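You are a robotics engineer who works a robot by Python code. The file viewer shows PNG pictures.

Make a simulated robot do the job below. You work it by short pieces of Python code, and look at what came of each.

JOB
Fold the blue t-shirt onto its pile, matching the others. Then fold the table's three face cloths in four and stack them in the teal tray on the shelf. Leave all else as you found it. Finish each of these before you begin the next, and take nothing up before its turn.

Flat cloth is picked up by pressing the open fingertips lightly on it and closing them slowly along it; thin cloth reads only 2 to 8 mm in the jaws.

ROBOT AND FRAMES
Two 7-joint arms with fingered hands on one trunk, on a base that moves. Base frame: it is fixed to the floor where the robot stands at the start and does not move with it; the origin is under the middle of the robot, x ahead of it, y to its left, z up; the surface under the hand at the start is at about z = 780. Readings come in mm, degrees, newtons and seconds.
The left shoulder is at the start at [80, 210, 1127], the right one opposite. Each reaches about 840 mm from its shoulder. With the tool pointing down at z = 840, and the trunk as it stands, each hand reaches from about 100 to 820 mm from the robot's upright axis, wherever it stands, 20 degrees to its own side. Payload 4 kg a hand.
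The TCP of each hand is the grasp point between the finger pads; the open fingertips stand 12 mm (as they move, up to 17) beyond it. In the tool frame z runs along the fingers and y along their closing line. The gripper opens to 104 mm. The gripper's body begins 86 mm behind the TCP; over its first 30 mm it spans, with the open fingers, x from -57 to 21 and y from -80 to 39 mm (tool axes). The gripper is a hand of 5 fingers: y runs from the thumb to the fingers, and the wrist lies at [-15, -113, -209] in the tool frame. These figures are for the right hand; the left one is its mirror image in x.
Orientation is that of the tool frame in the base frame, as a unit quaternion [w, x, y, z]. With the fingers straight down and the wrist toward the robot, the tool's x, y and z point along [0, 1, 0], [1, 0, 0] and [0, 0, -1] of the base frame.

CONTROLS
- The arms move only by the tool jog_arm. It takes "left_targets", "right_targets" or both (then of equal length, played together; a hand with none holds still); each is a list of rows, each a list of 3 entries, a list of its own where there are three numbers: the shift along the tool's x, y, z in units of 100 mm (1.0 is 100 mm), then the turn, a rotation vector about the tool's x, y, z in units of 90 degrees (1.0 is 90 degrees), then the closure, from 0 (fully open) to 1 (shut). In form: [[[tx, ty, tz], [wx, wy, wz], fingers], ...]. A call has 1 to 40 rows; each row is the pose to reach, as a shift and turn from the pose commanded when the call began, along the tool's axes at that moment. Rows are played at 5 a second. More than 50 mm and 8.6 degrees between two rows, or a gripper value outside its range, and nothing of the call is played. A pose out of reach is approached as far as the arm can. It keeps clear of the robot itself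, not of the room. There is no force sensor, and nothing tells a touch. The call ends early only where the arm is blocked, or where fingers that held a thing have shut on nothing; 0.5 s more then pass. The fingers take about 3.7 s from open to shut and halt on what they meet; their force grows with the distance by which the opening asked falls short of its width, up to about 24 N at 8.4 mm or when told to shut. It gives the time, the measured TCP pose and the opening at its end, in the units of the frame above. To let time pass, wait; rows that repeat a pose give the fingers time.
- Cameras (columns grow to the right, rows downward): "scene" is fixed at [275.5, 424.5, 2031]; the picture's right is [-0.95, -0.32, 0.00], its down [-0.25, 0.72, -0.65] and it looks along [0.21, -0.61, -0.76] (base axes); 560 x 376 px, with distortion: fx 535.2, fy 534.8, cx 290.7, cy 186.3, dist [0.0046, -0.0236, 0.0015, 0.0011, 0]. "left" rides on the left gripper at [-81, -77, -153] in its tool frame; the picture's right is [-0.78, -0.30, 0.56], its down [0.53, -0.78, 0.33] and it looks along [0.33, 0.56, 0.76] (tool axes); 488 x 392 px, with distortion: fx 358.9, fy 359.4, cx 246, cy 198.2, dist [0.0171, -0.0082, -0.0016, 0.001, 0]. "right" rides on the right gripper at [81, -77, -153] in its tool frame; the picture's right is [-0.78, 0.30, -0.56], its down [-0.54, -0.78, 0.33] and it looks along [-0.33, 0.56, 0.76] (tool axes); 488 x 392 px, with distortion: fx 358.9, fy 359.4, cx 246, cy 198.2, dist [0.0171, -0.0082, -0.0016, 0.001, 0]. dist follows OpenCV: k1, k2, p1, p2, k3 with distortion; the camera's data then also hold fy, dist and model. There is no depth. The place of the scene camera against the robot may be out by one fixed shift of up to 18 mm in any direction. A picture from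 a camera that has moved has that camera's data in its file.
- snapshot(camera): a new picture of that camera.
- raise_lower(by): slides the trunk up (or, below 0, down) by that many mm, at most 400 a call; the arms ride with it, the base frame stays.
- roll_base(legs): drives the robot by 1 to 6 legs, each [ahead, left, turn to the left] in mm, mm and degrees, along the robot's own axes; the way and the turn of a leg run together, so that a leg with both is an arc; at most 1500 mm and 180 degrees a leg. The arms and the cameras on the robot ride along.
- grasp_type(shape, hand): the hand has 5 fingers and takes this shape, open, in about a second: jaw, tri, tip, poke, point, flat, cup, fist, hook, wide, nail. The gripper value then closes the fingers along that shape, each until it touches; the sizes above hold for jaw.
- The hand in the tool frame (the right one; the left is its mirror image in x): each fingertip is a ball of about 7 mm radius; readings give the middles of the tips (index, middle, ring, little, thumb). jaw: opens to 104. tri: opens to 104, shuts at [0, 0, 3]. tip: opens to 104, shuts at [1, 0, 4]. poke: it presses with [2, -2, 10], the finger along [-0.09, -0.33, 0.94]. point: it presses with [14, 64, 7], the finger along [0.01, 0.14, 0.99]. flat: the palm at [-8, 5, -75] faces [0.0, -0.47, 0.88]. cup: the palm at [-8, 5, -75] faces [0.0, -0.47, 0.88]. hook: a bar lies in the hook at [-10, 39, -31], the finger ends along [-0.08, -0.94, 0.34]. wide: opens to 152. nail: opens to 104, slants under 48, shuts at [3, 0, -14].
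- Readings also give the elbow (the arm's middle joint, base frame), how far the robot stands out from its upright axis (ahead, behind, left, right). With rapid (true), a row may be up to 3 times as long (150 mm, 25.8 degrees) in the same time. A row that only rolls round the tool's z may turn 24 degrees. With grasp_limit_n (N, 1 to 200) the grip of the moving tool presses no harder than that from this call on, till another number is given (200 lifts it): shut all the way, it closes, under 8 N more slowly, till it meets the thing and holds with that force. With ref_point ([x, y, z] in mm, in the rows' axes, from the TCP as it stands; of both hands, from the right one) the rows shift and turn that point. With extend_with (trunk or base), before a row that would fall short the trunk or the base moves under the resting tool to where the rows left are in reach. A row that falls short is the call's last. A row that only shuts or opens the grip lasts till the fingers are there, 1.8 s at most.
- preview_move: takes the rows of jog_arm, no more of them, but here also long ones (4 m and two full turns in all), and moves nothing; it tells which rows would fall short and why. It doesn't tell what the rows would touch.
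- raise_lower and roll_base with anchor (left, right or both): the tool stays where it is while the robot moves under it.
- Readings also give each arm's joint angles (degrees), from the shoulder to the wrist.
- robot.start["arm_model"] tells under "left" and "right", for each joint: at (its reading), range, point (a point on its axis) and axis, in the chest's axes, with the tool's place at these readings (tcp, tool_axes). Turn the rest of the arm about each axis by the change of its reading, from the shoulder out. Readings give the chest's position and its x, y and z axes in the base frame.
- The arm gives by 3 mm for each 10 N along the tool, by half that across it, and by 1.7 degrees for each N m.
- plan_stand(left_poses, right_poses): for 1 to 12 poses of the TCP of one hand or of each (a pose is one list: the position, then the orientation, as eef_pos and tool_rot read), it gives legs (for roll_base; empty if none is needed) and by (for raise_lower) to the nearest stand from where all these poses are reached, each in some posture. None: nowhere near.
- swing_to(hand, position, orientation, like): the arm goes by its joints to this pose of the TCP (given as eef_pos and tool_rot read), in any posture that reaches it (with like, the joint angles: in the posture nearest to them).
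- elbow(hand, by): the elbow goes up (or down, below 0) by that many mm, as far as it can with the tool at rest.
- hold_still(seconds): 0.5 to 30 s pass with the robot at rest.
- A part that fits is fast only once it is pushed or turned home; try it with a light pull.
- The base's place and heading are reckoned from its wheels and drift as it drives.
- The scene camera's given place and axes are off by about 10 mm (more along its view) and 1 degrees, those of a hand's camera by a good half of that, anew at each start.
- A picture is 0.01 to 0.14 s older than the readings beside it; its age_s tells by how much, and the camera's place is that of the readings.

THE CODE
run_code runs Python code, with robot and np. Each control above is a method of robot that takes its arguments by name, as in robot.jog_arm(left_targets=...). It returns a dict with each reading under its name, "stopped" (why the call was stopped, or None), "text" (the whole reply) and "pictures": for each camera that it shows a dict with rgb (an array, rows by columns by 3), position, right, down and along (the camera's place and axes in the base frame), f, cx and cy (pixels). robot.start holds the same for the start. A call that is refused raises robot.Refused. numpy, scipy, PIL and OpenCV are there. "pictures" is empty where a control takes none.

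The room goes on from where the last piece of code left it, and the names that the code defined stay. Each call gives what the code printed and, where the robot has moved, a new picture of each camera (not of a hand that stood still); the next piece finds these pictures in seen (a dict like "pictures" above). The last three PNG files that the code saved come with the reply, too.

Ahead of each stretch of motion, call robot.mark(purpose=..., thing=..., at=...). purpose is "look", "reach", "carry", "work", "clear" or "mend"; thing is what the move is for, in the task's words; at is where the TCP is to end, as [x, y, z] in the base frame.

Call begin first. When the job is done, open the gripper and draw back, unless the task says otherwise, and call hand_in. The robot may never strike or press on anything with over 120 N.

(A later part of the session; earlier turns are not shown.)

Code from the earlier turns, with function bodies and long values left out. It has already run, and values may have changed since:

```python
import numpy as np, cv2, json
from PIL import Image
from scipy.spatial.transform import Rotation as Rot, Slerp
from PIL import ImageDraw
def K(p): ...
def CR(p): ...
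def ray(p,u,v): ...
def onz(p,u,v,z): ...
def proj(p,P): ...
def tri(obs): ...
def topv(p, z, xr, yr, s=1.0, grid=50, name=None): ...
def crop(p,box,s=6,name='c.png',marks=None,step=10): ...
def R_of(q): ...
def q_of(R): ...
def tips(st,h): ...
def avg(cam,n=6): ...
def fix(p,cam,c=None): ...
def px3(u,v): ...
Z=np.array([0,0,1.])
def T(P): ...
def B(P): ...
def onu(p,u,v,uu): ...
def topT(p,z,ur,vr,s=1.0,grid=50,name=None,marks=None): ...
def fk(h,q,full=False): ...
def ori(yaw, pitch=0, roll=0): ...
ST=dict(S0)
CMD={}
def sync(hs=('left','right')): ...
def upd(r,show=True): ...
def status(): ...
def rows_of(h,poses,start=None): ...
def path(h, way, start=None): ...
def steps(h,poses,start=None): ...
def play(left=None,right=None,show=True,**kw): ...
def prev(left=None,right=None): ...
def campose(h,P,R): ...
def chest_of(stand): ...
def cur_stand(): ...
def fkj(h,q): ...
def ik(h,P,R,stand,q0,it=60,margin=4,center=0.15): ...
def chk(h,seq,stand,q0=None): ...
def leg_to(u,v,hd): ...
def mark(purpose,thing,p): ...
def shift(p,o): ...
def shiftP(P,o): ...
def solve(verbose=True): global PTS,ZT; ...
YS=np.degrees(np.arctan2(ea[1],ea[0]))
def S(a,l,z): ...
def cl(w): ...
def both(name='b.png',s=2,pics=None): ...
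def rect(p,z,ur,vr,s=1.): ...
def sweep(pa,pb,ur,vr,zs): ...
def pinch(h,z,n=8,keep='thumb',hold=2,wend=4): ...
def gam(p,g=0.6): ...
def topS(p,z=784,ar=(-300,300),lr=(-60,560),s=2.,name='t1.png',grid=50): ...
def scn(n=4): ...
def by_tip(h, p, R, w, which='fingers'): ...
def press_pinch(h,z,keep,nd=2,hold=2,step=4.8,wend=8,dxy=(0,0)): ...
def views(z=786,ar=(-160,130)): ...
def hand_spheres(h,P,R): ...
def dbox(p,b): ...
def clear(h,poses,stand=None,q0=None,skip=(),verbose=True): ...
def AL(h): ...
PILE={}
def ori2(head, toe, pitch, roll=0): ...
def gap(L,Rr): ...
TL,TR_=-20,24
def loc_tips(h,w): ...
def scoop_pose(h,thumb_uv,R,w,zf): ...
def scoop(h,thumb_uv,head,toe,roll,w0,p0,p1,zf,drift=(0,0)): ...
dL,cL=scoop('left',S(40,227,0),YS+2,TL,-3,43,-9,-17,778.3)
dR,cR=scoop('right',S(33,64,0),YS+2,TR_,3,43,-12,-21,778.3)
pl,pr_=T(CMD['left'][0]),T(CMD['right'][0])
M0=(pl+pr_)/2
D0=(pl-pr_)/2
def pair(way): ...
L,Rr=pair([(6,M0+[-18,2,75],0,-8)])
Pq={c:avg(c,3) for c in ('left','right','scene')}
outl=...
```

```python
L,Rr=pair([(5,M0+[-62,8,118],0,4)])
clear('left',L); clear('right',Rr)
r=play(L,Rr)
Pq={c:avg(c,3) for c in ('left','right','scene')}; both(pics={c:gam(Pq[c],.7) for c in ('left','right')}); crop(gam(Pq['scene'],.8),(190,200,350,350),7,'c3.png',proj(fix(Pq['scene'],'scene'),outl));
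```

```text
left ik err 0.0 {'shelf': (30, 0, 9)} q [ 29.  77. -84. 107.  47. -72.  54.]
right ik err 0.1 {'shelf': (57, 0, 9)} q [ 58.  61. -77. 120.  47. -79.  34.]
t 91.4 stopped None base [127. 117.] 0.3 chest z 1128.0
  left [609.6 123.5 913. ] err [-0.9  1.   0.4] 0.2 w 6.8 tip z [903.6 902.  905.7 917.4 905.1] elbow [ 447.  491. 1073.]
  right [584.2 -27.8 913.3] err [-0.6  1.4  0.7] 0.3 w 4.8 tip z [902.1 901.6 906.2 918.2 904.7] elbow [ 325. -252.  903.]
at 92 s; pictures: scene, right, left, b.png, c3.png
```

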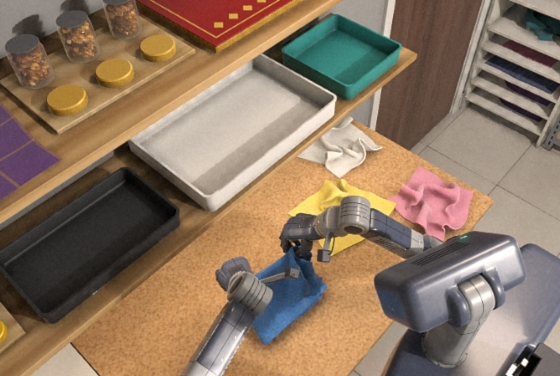

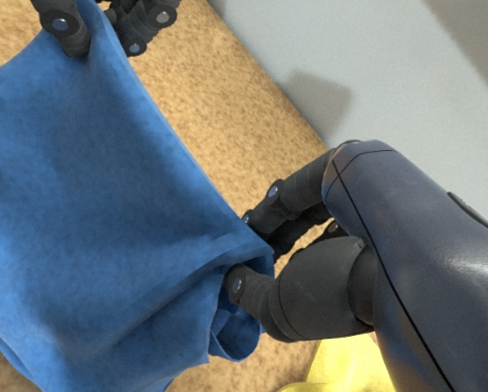

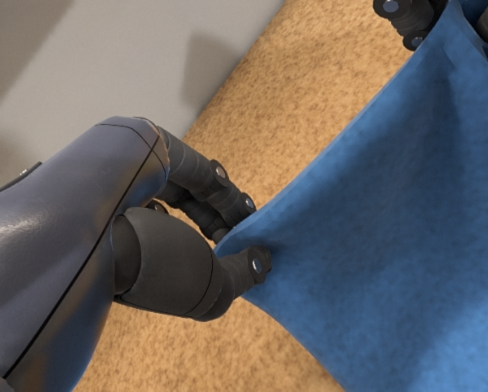

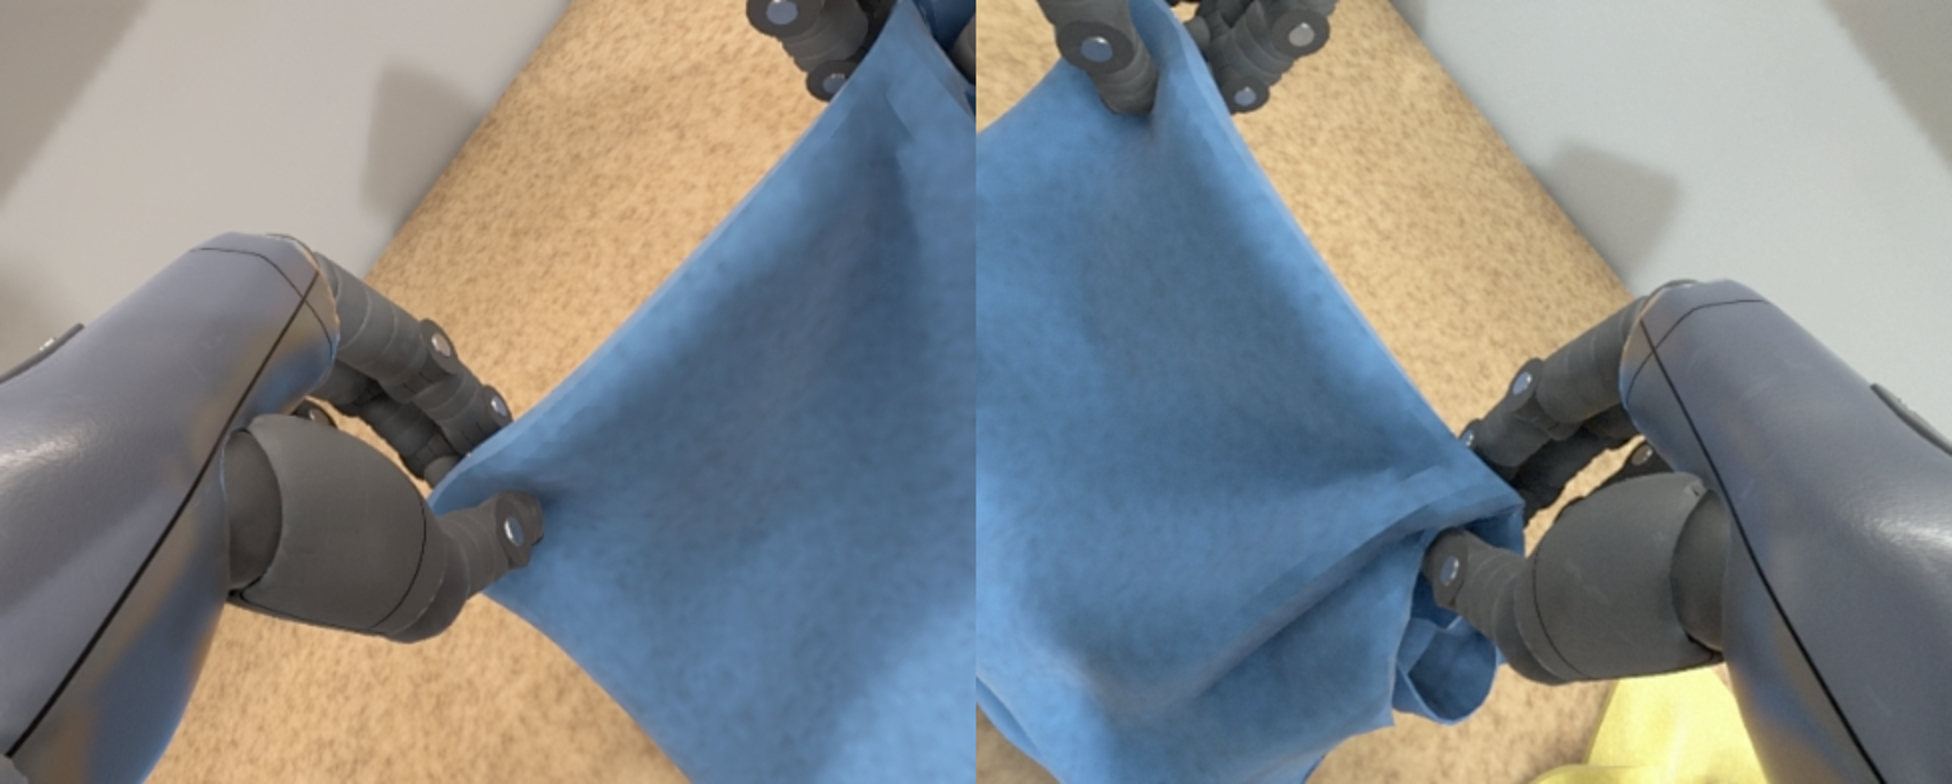

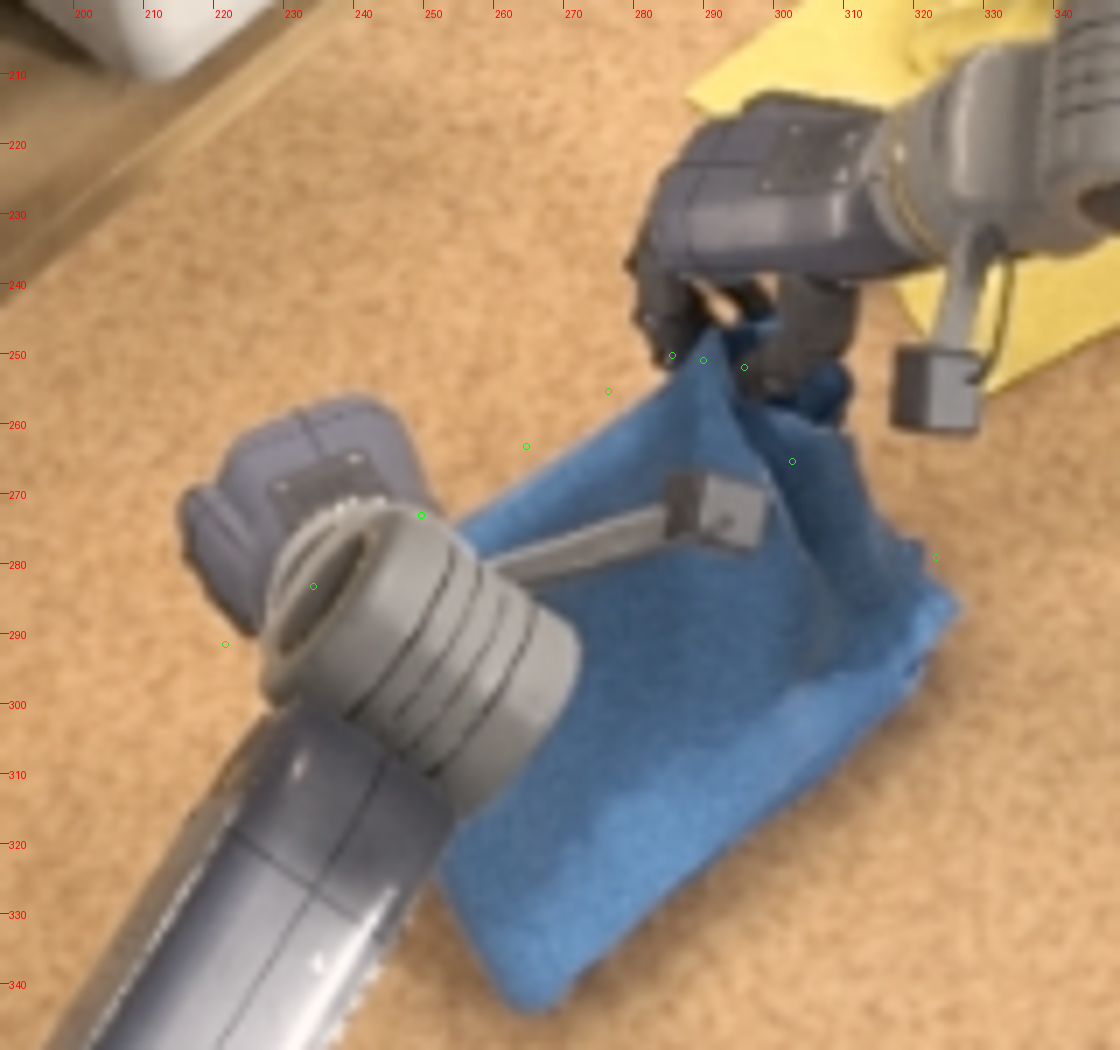

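```python
PH=7.0; pa_=np.array([np.cos(np.radians(PH)),np.sin(np.radians(PH)),0]); pl_=np.array([-pa_[1],pa_[0],0]); PC=np.array([723,544.5,0])+125*pl_
def PP(a,l,z): return PC+a*pa_+l*pl_+[0,0,z]
DH=17
L,Rr=pair([(4,[548,56,955],2,16),(4,[548,62,1008],4,30)])
qL=clear('left',L); qR=clear('right',Rr)
for stand in [(70,300,15,1127),(75,310,18,1127),(75,310,22,1127),(70,320,12,1127)]:
    print(stand)
    for a,z,pit in [(-120,1008,42),(85,1000,48),(10,930,48),(-60,845,42)]:
        m=PP(a,13,z); d=Rot.from_euler('z',DH,degrees=True).apply(D0); out=[]
        for h,p,R,q0 in (('left',m+d,ori2(YS+2+DH,TL,pit,-3),qL),('right',m-d,ori2(YS+2+DH,TR_,pit,3),qR)):
            q,e,pts=ik(h,B(p),R,stand,q0); out.append((round(float(e)),q.round(0).astype(int).tolist(),pts[3].round().astype(int).tolist(),pts[5].round().astype(int).tolist()))
        print('  ',m.round(),out)
```

```text
left ik err 0.1 {} q [ 29.  90. -88. 133.  25. -88.  80.]
right ik err 6.9 {} q [ 65.  66. -78. 143.  31. -75.  42.]
(70, 300, 15, 1127)
   [ 587.  667. 1008.] [(0, [76, 92, -99, 100, 29, -7, 51], [65, 823, 1139], [355, 760, 1093]), (0, [-3, 74, -78, 85, -1, -74, 62], [477, 190, 1040], [407, 477, 1096])]
   [ 791.  692. 1000.] [(0, [38, 86, -98, 48, 20, 8, 58], [254, 775, 1108], [551, 783, 1062]), (0, [-11, 77, -71, 36, -9, -32, 63], [468, 231, 1056], [602, 500, 1065])]
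   [716. 683. 930.] [(0, [53, 69, -89, 67, -6, 3, 63], [178, 791, 1021], [477, 774, 992]), (0, [-6, 66, -76, 55, -21, -45, 72], [461, 198, 1003], [528, 491, 995])]
   [647. 674. 845.] [(0, [64, 61, -96, 75, -17, 2, 68], [120, 787, 985], [415, 767, 930]), (0, [-5, 57, -80, 62, -24, -52, 76], [440, 186, 961], [466, 484, 933])]
(75, 310, 18, 1127)
   [ 587.  667. 1008.] [(0, [71, 91, -98, 100, 28, -9, 52], [67, 835, 1133], [355, 760, 1093]), (0, [2, 73, -79, 91, -2, -77, 62], [493, 195, 1034], [407, 477, 1096])]
   [ 791.  692. 1000.] [(0, [34, 85, -97, 47, 19, 7, 58], [253, 782, 1106], [551, 783, 1062]), (0, [-3, 75, -71, 46, -9, -36, 61], [489, 222, 1044], [602, 500, 1065])]
   [716. 683. 930.] [(0, [48, 69, -88, 67, -8, 1, 64], [178, 799, 1019], [476, 774, 992]), (0, [1, 64, -77, 62, -21, -48, 70], [475, 195, 992], [528, 491, 995])]
   [647. 674. 845.] [(0, [60, 61, -96, 75, -18, 0, 69], [120, 796, 983], [415, 767, 930]), (0, [2, 54, -81, 69, -25, -54, 74], [451, 184, 950], [466, 484, 933])]
(75, 310, 22, 1127)
   [ 587.  667. 1008.] [(0, [64, 90, -98, 97, 28, -9, 52], [67, 835, 1132], [355, 760, 1093]), (0, [7, 72, -79, 94, -3, -79, 62], [504, 200, 1030], [407, 477, 1096])]
   [ 791.  692. 1000.] [(0, [26, 86, -99, 41, 20, 9, 60], [254, 770, 1109], [551, 783, 1062]), (0, [3, 73, -71, 52, -9, -39, 60], [502, 218, 1036], [602, 500, 1065])]
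   [716. 683. 930.] [(0, [41, 69, -87, 62, -8, 2, 64], [178, 793, 1020], [476, 774, 992]), (0, [7, 62, -77, 67, -21, -50, 68], [485, 194, 984], [528, 491, 995])]
   [647. 674. 845.] [(0, [52, 61, -94, 72, -17, 1, 69], [120, 794, 984], [415, 767, 930]), (0, [8, 52, -82, 73, -26, -56, 73], [459, 184, 942], [466, 484, 933])]
(70, 320, 12, 1127)
   [ 587.  667. 1008.] [(0, [81, 90, -97, 105, 26, -11, 53], [68, 841, 1130], [355, 760, 1093]), (0, [-3, 73, -79, 87, -1, -73, 61], [471, 189, 1038], [407, 477, 1096])]
   [ 791.  692. 1000.] [(0, [44, 84, -95, 55, 17, 3, 57], [253, 801, 1098], [551, 783, 1062]), (0, [-12, 77, -71, 37, -8, -31, 62], [462, 234, 1055], [602, 500, 1065])]
   [716. 683. 930.] [(0, [58, 68, -89, 72, -9, -1, 65], [179, 811, 1016], [477, 774, 992]), (0, [-7, 66, -76, 56, -21, -43, 71], [453, 200, 1001], [528, 491, 995])]
   [647. 674. 845.] [(0, [70, 60, -98, 80, -20, -2, 71], [121, 805, 982], [415, 767, 930]), (0, [-5, 56, -81, 64, -24, -50, 75], [432, 187, 959], [466, 484, 933])]
at 92 s; pictures: none, as the robot has not moved
```

```python
L,Rr=pair([(4,[572,62,962],0,18),(5,[600,112,1008],0,36)])
qL=clear('left',L); qR=clear('right',Rr); r=prev(L,Rr)
if 'every row' in r['text']:
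    r=play(L,Rr); print(ST['left_joint angles'],ST['right_joint angles'])
    Pq={c:avg(c,3) for c in ('left','right','scene')}; both(pics={c:gam(Pq[c],.7) for c in ('left','right')}); crop(gam(Pq['scene'],.8),(170,200,350,376),6,'c3.png')
```

```text
left ik err 0.0 {'shelf': (35, 8, 3)} q [ 49.  73. -86. 129.  16. -66.  56.]
right ik err 0.1 {'shelf': (47, 8, 3)} q [ 44.  68. -85. 135.  10. -82.  55.]
every row is in reach
left fingertips at the last pose, as now bent (base frame): [[642.0, -74.0, 1012.0], [653.0, -61.0, 1013.0], [660.0, -44.0, 1016.0], [666.0, -31.0, 1030.0], [634.0, -60.0, 1005.0]]
right fingertips at the last pose, as now bent (base frame): [[570.0, -185.0, 1011.0], [566.0, -202.0, 1013.0], [556.0, -217.0, 1016.0], [550.0, -228.0, 1030.0], [553.0, -189.0, 1004.0]]
t 94.7 stopped None base [127. 117.] 0.3 chest z 1127.4
  left [ 611.8  188.9 1008.8] err [-1.   1.1  0.8] 0.3 w 6.8 tip z [1005.4 1005.9 1009.  1022.9  998.5] elbow [ 377.  564. 1074.]
  right [ 585.9   36.8 1008. ] err [-1.3  0.6  0. ] 0.2 w 5.0 tip z [1002.6 1005.5 1009.1 1022.4  997. ] elbow [ 356. -233.  909.]
[49.6, 79.9, -88.1, 129.8, 17.8, -64.1, 61.9] [37.3, 44.5, -70.5, 135.4, 1.8, -86.0, 30.9]
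at 95 s; pictures: scene, right, left, b.png, c3.png
```

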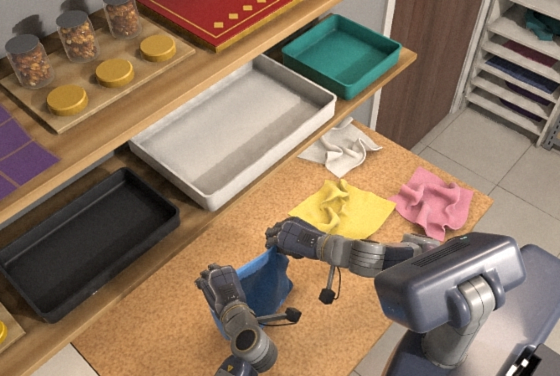

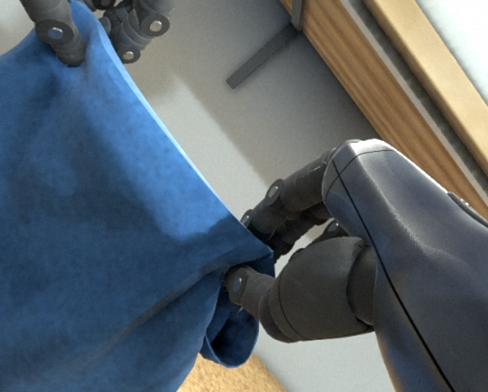

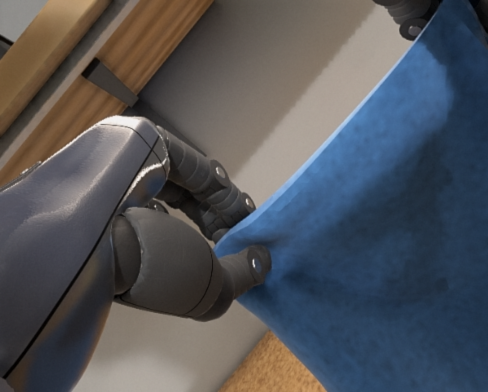

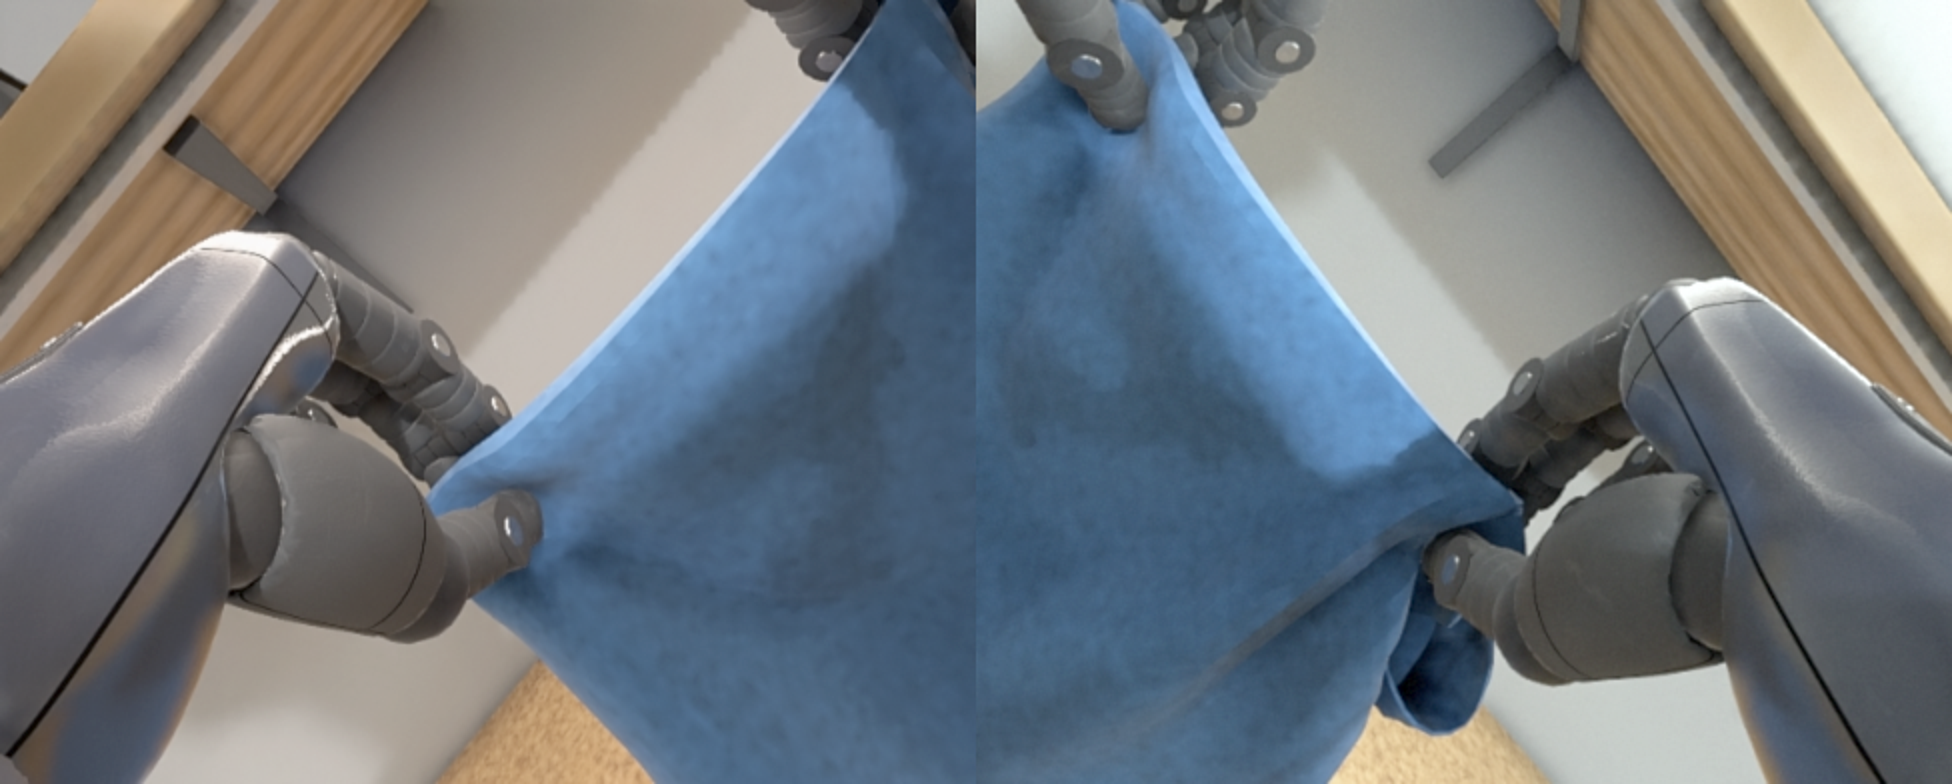

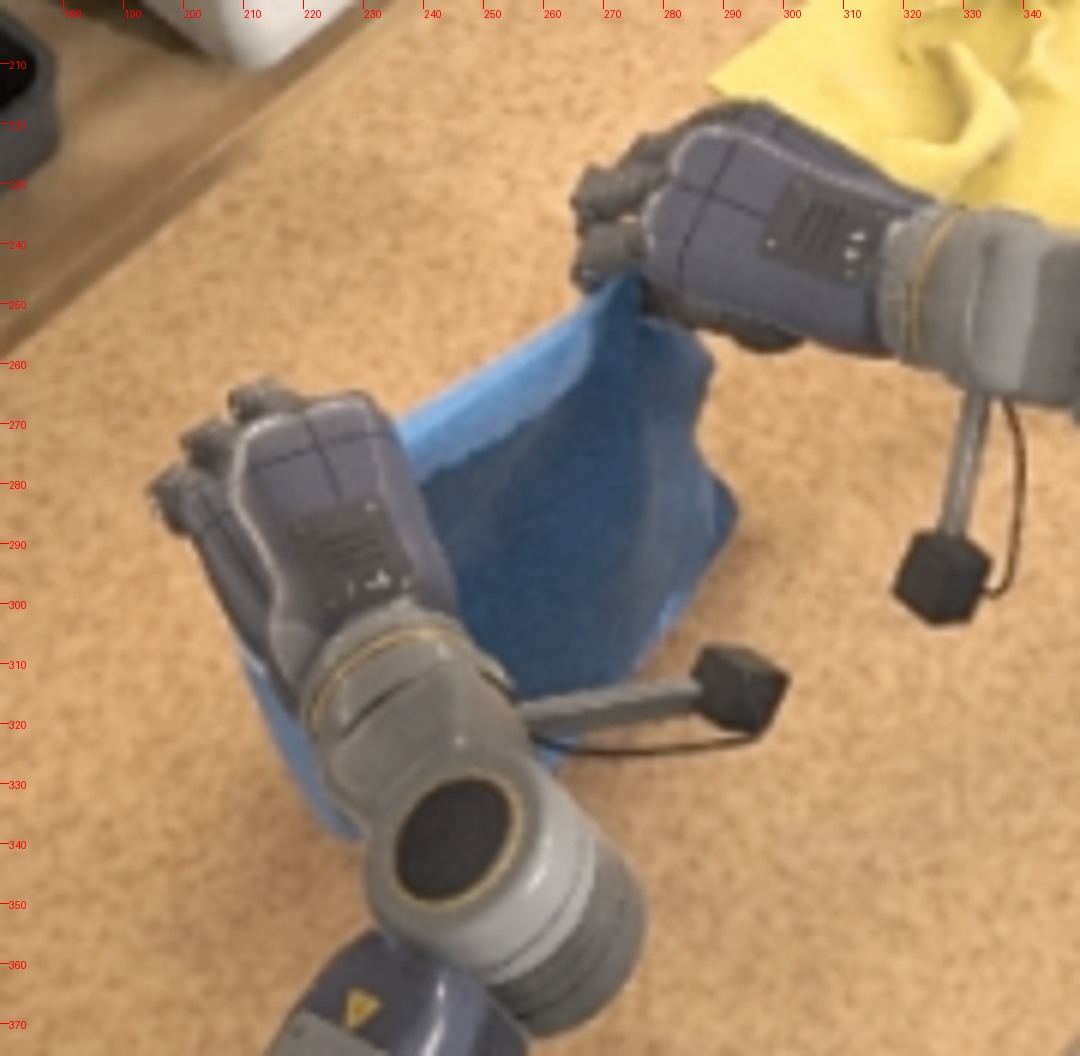

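```python
s_=fix(Pq['scene'],'scene')
for z in (840,855): print(z,[T(onz(s_,*a,z)).round().tolist() for a in [(228,339),(262,327),(283,300),(292,284)]])
lq,rq=fix(Pq['left'],'left'),fix(Pq['right'],'right')
X,res=tri([(lq,137,101),(rq,300,28)]); print('bracket corner',T(X).round(),res)
print('wall/shelf line',T(onu(lq,213,0,937)).round(),T(onu(rq,365,120,937)).round(),'bracket foot',T(onu(rq,231,85,935)).round())
def resync(r,hs=('left','right')):
    for k,v in r.items():
        if k!='pictures': ST[k]=v
    sync(hs); upd(r)
r=robot.elbow(hand='left',by=-150); upd(r); print(ST['left_joint angles'])
```

```text
840 [[573.0, 221.0, 840.0], [534.0, 146.0, 840.0], [545.0, 60.0, 840.0], [558.0, 11.0, 840.0]]
855 [[567.0, 225.0, 855.0], [528.0, 150.0, 855.0], [539.0, 65.0, 855.0], [553.0, 18.0, 855.0]]
bracket corner [ 971.  164. 1153.] [2.3 2.3]
wall/shelf line [9.370e+02 1.000e+00 1.152e+03] [ 937.    9. 1148.] bracket foot [ 935.  163. 1033.]
t 97.3 stopped None base [127. 117.] 0.3 chest z 1127.4
  left [ 611.7  188.5 1008.7] err [-1.1  0.6  0.7] 0.2 w 6.8 tip z [1005.4 1005.9 1009.  1022.9  998.4] elbow [347. 489. 921.]
  right [ 585.8   36.6 1008.1] err [-1.4  0.4  0.1] 0.2 w 5.0 tip z [1002.7 1005.6 1009.2 1022.5  997.1] elbow [ 357. -233.  909.]
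[43.0, 47.8, -69.8, 129.9, 13.9, -72.8, 28.5]
at 97 s; pictures: scene
```

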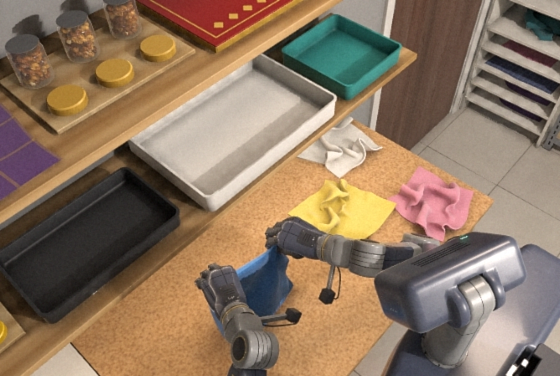

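```python
def drive(u,v,hd,**kw):
    c0=np.array(ST['chest position']); h0=ST['robot x, y, heading'][2]
    old={h:(np.array(ST[h+'_eef_pos']),R_of(ST[h+'_tool_rot'])) for h in ('left','right')}
    lg=leg_to(u,v,hd); r=robot.roll_base(legs=[lg],**kw)
    for k,v_ in r.items():
        if k!='pictures': ST[k]=v_
    for h in ('left','right'):   # the commanded pose rides along with the measured one
        P,R=np.array(ST[h+'_eef_pos']),R_of(ST[h+'_tool_rot']); D=R@old[h][1].T
        CMD[h]=(P+D@(CMD[h][0]-old[h][0]),D@CMD[h][1])
    upd(r); print(lg,ST['stands out']); return r
r=drive(88,293,18)
Pq={c:avg(c,3) for c in ('left','right','scene')}; both(pics={c:gam(Pq[c],.7) for c in ('left','right')});
```

```text
t 100.1 stopped None base [ 83. 294.] 18.4 chest z 1127.3
  left [ 525.5  512.9 1008.6] err [-1.2  0.3  0.7] 0.2 w 6.8 tip z [1005.3 1005.8 1008.9 1022.8  998.8] elbow [181. 717. 922.]
  right [ 547.2  360.4 1008.1] err [-1.4 -0.1  0.1] 0.2 w 5.0 tip z [1002.6 1005.1 1009.3 1022.5  997.2] elbow [413.  33. 909.]
[-10.55506206504136, 180.26072732472912, 17.7] [520.0, 270.0, 450.0, 420.0]
at 100 s; pictures: scene, right, left, b.png
```

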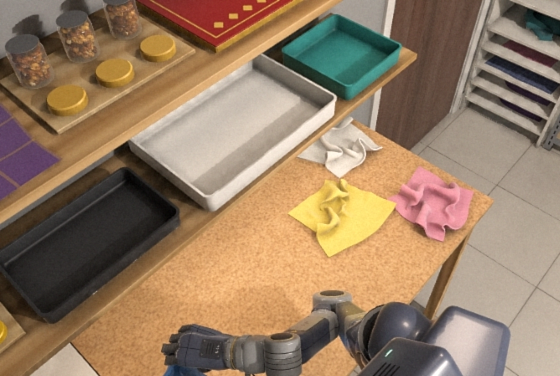

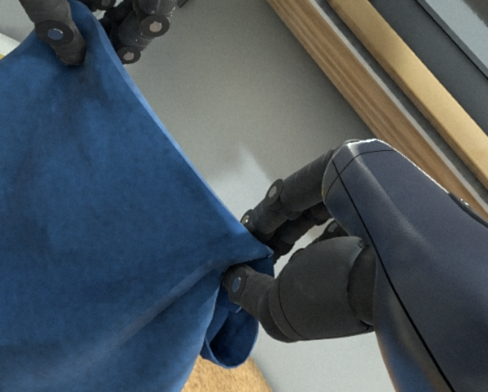

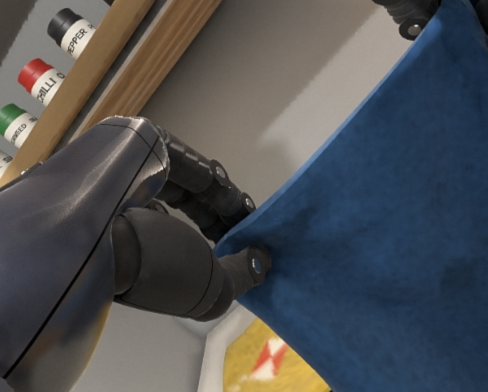

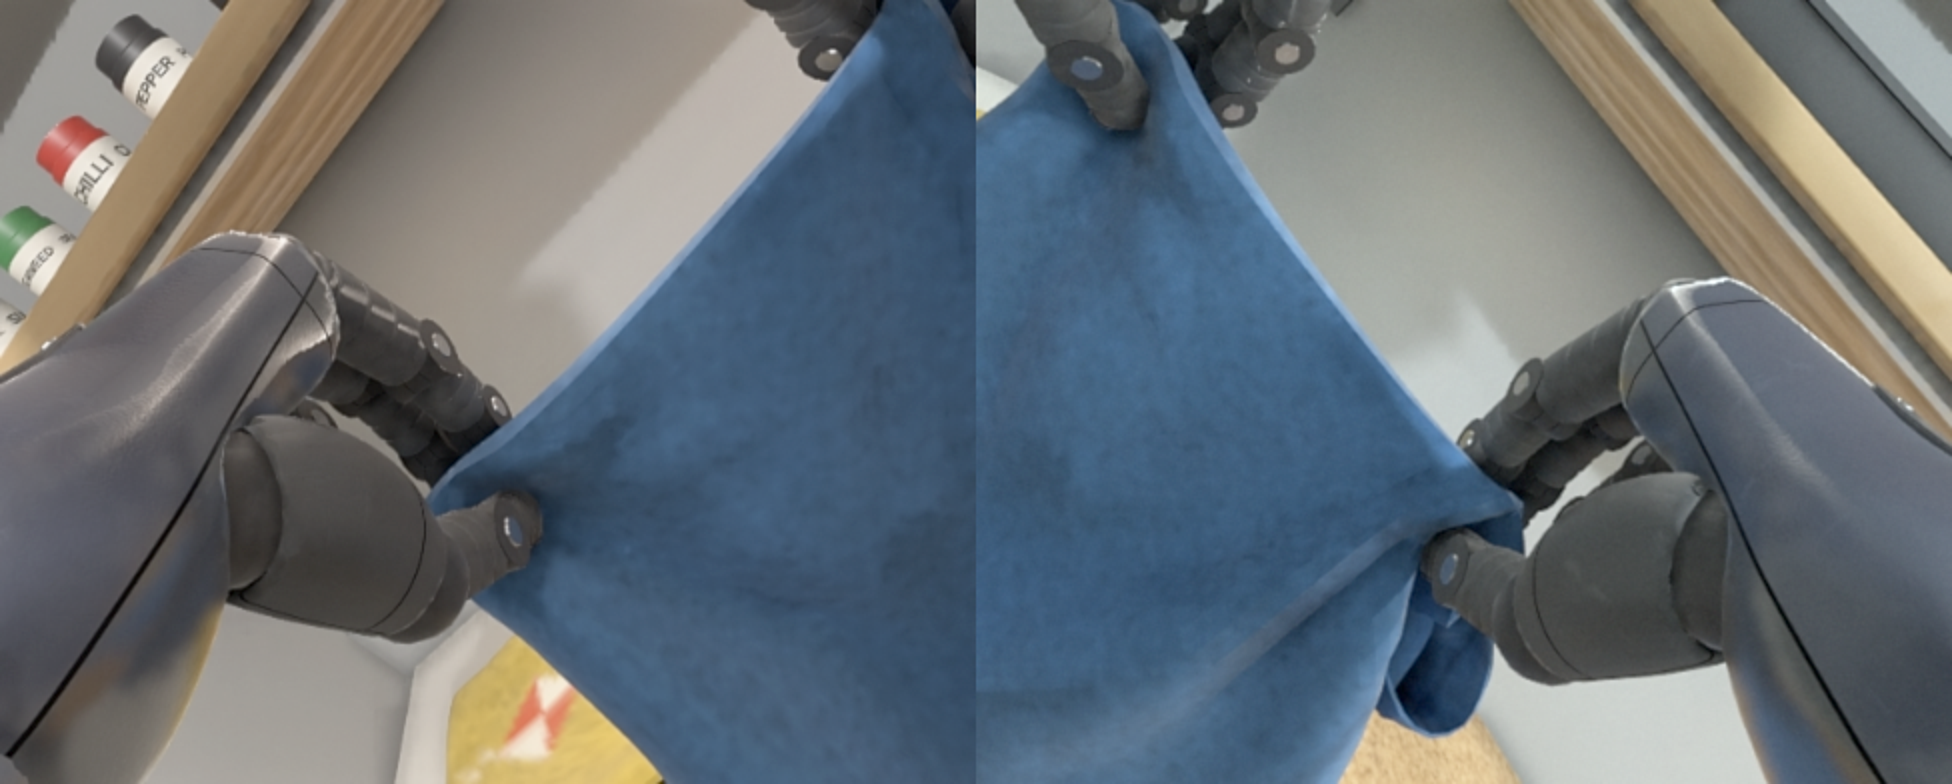

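```python
lq=fix(Pq['left'],'left')
print(proj(lq,B(np.array([PILE['logo'],[936,909,781]]))).round(1), T(onz(lq,271,357,813)).round())
crop(gam(Pq['left'],.7),(180,300,340,392),7,'c1.png',proj(lq,B(np.array([PILE['logo'],[936,909,781]]))))
L,Rr=pair([(7,PP(-60,-30,1012),DH,50),(6,PP(70,13,1010),DH,60),(4,PP(135,13,990),DH,62)])
print(steps('left',L),steps('right',Rr))
qL=clear('left',L); qR=clear('right',Rr); r=prev(L,Rr)
st=cur_stand()
for dz in (-50,-80):
    s2=st[:3]+(st[3]+dz,); clear('left',L,s2); clear('right',Rr,s2)
```

```text
[[272.2 354.3]
 [207.8 332.9]] [708. 695. 813.]
(np.float64(43.4), np.float64(2.0)) (np.float64(43.1), np.float64(2.0))
left ik err 0.1 {'shelf': (28, 8, 5), 'sidewall': (47, 10, 14)} q [ 21.  77. -93.  21.  43.  28.  28.]
right ik err 0.1 {'shelf': (24, 7, 5)} q [-15.  71. -56.  21. -67. -26. 100.]
every row is in reach
left fingertips at the last pose, as now bent (base frame): [[1068.0, 386.0, 999.0], [1074.0, 402.0, 1002.0], [1074.0, 420.0, 1004.0], [1071.0, 435.0, 1016.0], [1061.0, 397.0, 988.0]]
right fingertips at the last pose, as now bent (base frame): [[1032.0, 257.0, 998.0], [1033.0, 241.0, 1002.0], [1026.0, 223.0, 1005.0], [1017.0, 212.0, 1017.0], [1021.0, 249.0, 987.0]]
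left ik err 0.1 {'shelf': (28, 8, 5), 'sidewall': (51, 16, 9)} q [  12.   68.   -8.   27.  103.  -29. -109.]
right ik err 0.1 {'shelf': (24, 7, 5)} q [-13.  74. -55.  27. -52. -25.  83.]
left ik err 0.0 {'shelf': (28, 8, 5), 'sidewall': (51, 16, 9)} q [  13.   71.  -14.   29.  101.  -27. -101.]
right ik err 0.2 {'shelf': (24, 7, 5)} q [-12.  77. -59.  29. -42. -26.  76.]
at 101 s; pictures: scene, c1.png
```

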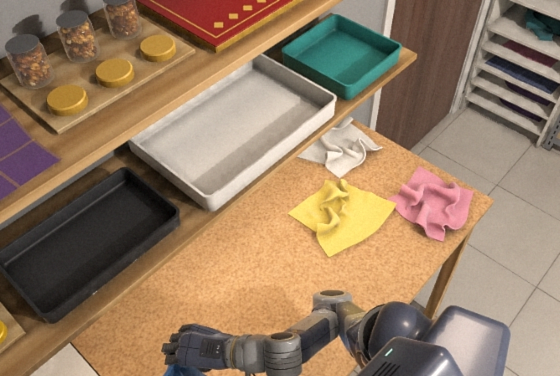

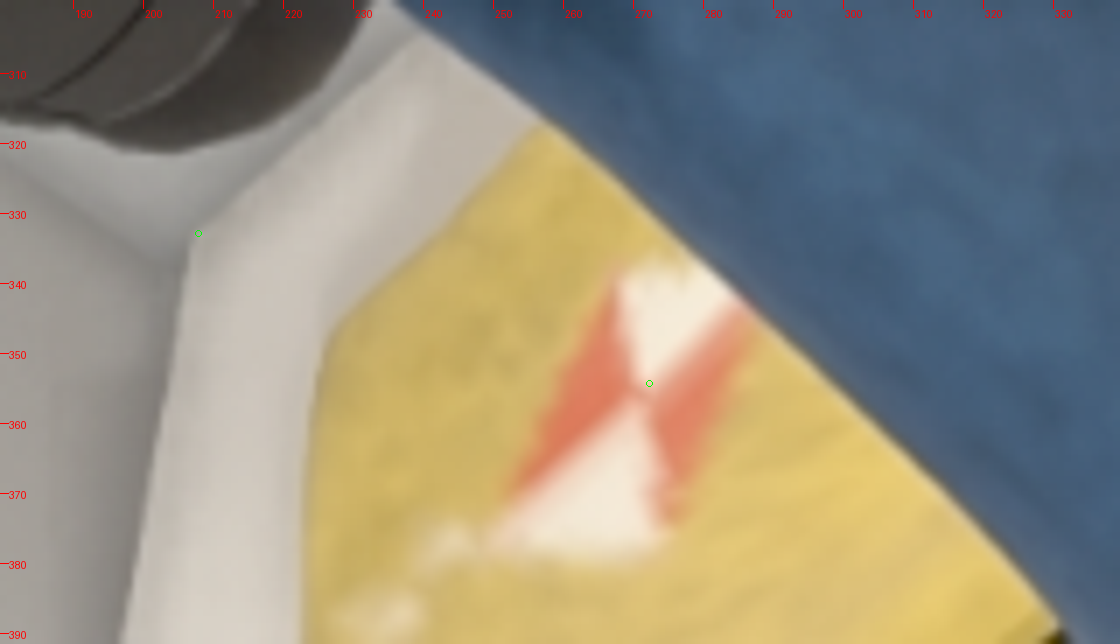

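```python
print([T(onz(lq,*a,812)).round().tolist() for a in [(257,317),(227,348),(223,380)]])
L,Rr=pair([(7,PP(-60,-30,1012),DH,50),(6,PP(75,15,1008),DH,60),(4,PP(130,15,975),DH,62),(2,PP(118,15,958),DH,62),(4,PP(30,15,938),DH,58),(4,PP(-26,15,884),DH,56),(3,PP(-48,15,856),DH,55)])
print(steps('left',L),steps('right',Rr))
qL=clear('left',L); qR=clear('right',Rr); r=prev(L,Rr)
```

```text
[[805.0, 723.0, 812.0], [793.0, 794.0, 812.0], [735.0, 796.0, 812.0]]
(np.float64(43.4), np.float64(2.0)) (np.float64(43.1), np.float64(2.0))
left ik err 0.1 {'shelf': (28, 8, 5), 'sidewall': (47, 10, 14), 'table': (46, 29, 7)} q [ 61.  52. -90.  69.  22.  15.  17.]
right ik err 0.1 {'shelf': (24, 7, 5), 'table': (47, 29, 7)} q [-11.  39. -52.  62. -62. -44.  75.]
every row is in reach
left fingertips at the last pose, as now bent (base frame): [[894.0, 436.0, 864.0], [899.0, 452.0, 866.0], [900.0, 471.0, 868.0], [898.0, 485.0, 881.0], [885.0, 448.0, 853.0]]
right fingertips at the last pose, as now bent (base frame): [[858.0, 309.0, 863.0], [859.0, 292.0, 866.0], [852.0, 274.0, 869.0], [845.0, 263.0, 882.0], [845.0, 301.0, 852.0]]
at 101 s; pictures: scene
```

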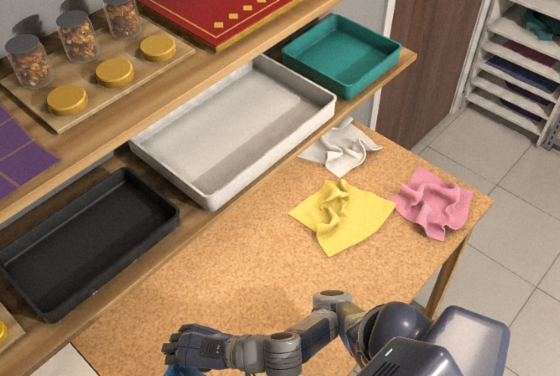

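```python
r=play(L,Rr); print(ST['left_joint angles'],ST['right_joint angles'])
Pq={c:avg(c,3) for c in ('left','right')}; both(pics={c:gam(Pq[c],.7) for c in ('left','right')});
```

```text
t 108.3 stopped None base [ 83. 294.] 18.4 chest z 1126.9
  left [648.1 753.7 856.9] err [-0.3 -0.2  0.9] 0.3 w 0.9 tip z [854.2 858.6 859.1 871.6 845.5] elbow [125. 780. 986.]
  right [668.1 601.4 857.8] err [-0.1  0.   1.8] 0.3 w 4.2 tip z [856.5 859.1 861.4 874.7 845.8] elbow [423. 185. 912.]
[60.8, 61.2, -102.3, 70.6, 57.0, 20.9, -6.9] [-5.8, 45.5, -69.1, 62.3, -53.1, -51.7, 79.8]
at 108 s; pictures: scene, right, left, b.png
```

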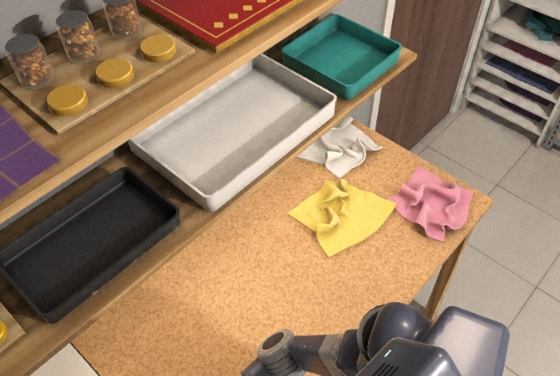

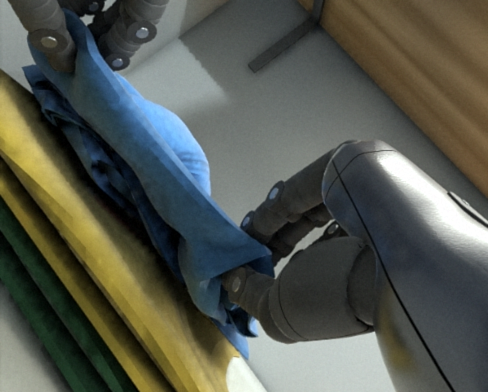

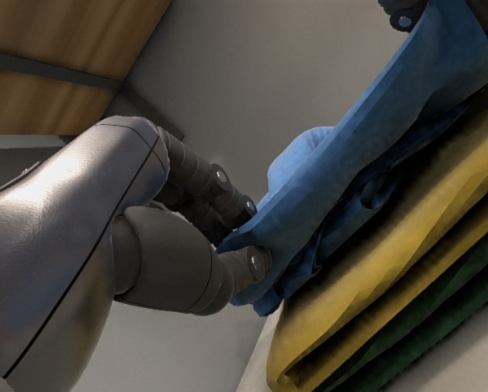

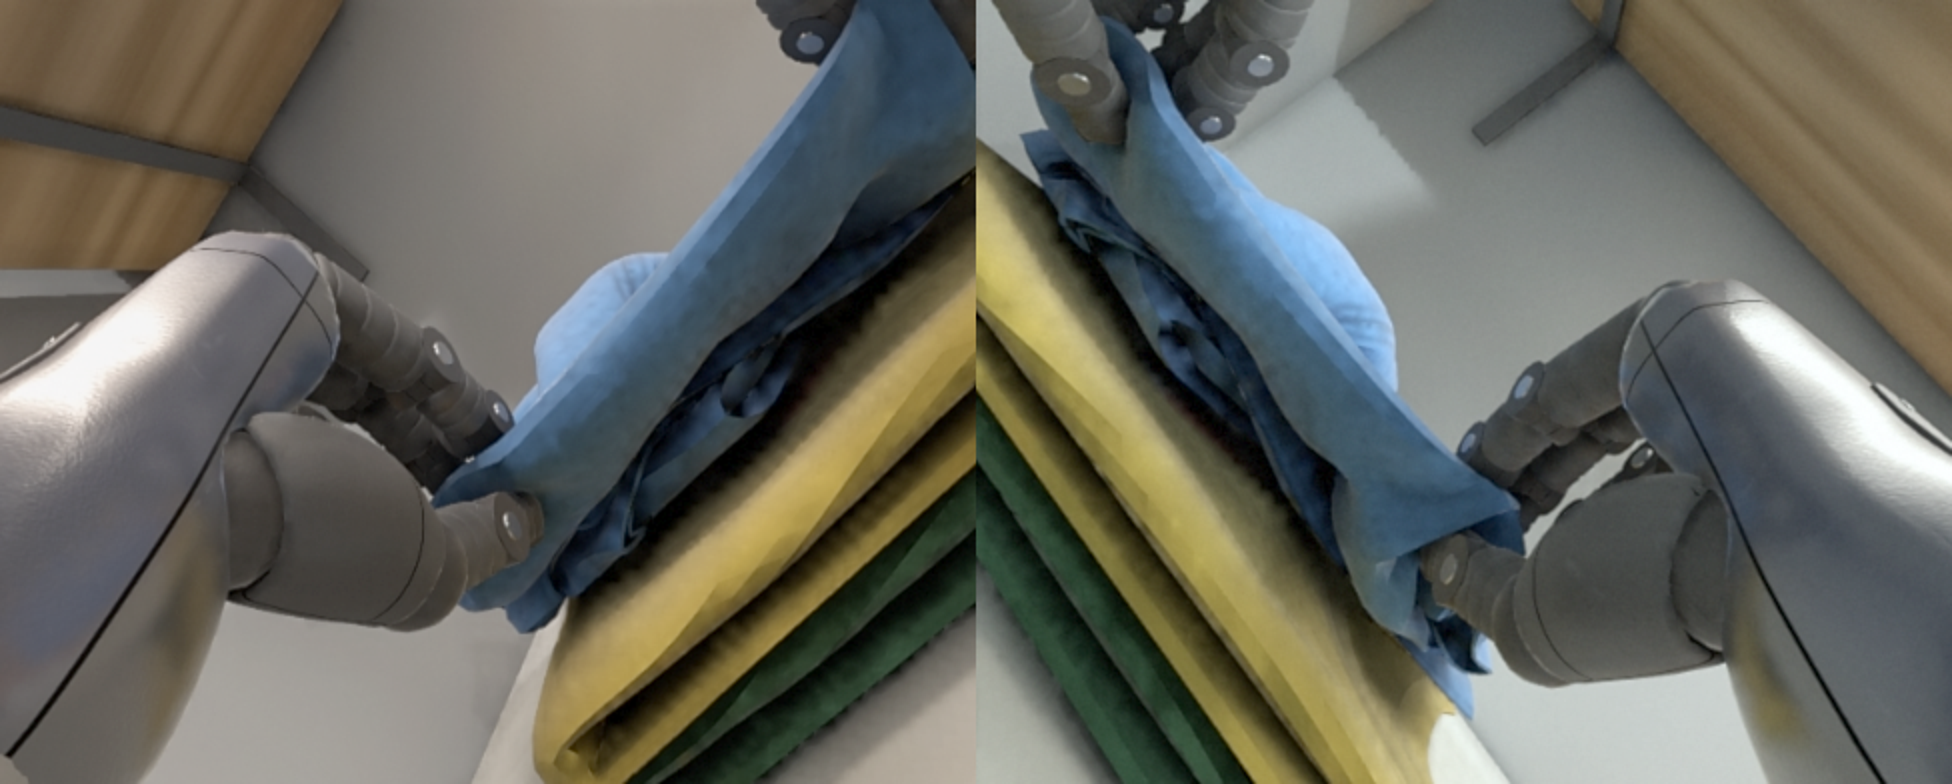

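```python
Pq={c:avg(c,10) for c in ('left','right')}
def level(p,cam,az,el_,fov=70,size=(1400,900),name='v.png',g=.5,marks=None):
    # re-render a picture as seen by an upright camera at the same place
    p=fix(p,cam); f=size[0]/2/np.tan(np.radians(fov/2))
    a=B([np.cos(np.radians(el_))*np.cos(np.radians(az)),np.cos(np.radians(el_))*np.sin(np.radians(az)),np.sin(np.radians(el_))]); r_=np.cross(a,Z); r_/=np.linalg.norm(r_); d_=np.cross(a,r_)
    X,Y=np.meshgrid(np.arange(size[0])-size[0]/2,np.arange(size[1])-size[1]/2)
    uv=proj(p,p['position']+100*(a+X.reshape(-1,1)/f*r_+Y.reshape(-1,1)/f*d_)).astype(np.float32)
    I=Image.fromarray(cv2.remap(gam(p,g)['rgb'],uv[:,0].reshape(X.shape),uv[:,1].reshape(X.shape),cv2.INTER_CUBIC))
    q=dict(position=p['position'],right=r_,down=d_,along=a,f=f,fy=f,cx=size[0]/2,cy=size[1]/2,dist=np.zeros(5))
    if marks is not None:
        d=ImageDraw.Draw(I)
        for u,v in proj(q,B(np.array(marks))): d.ellipse([u-4,v-4,u+4,v+4],outline=(255,0,0))
    I.save(name); return q
mk=[PP(a,l,815) for a in (-96,-48,0,48,96) for l in (-110,0,122)]
vl=level(Pq['left'],'left',2,-12,name='c1.png',marks=mk); vr=level(Pq['right'],'right',12,-12,name='c2.png',marks=mk)
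print(T(vl['position']),T(vr['position']),ST['left_fingertips'],ST['right_fingertips'])
```

```text
[470.05838123 674.19294633 861.64155982] [474.5784118  597.05841112 863.56941202] [[-6.7, 11.3, 5.1], [11.0, 10.3, 3.8], [28.2, 2.6, -0.1], [42.3, 5.3, -12.1], [-2.2, -3.6, 1.8]] [[4.5, 13.2, 5.3], [-11.7, 10.0, 5.2], [-28.0, 2.8, 0.2], [-42.3, 4.8, -12.7], [3.1, -4.8, 0.7]]
at 109 s; pictures: c1.png, c2.png
```

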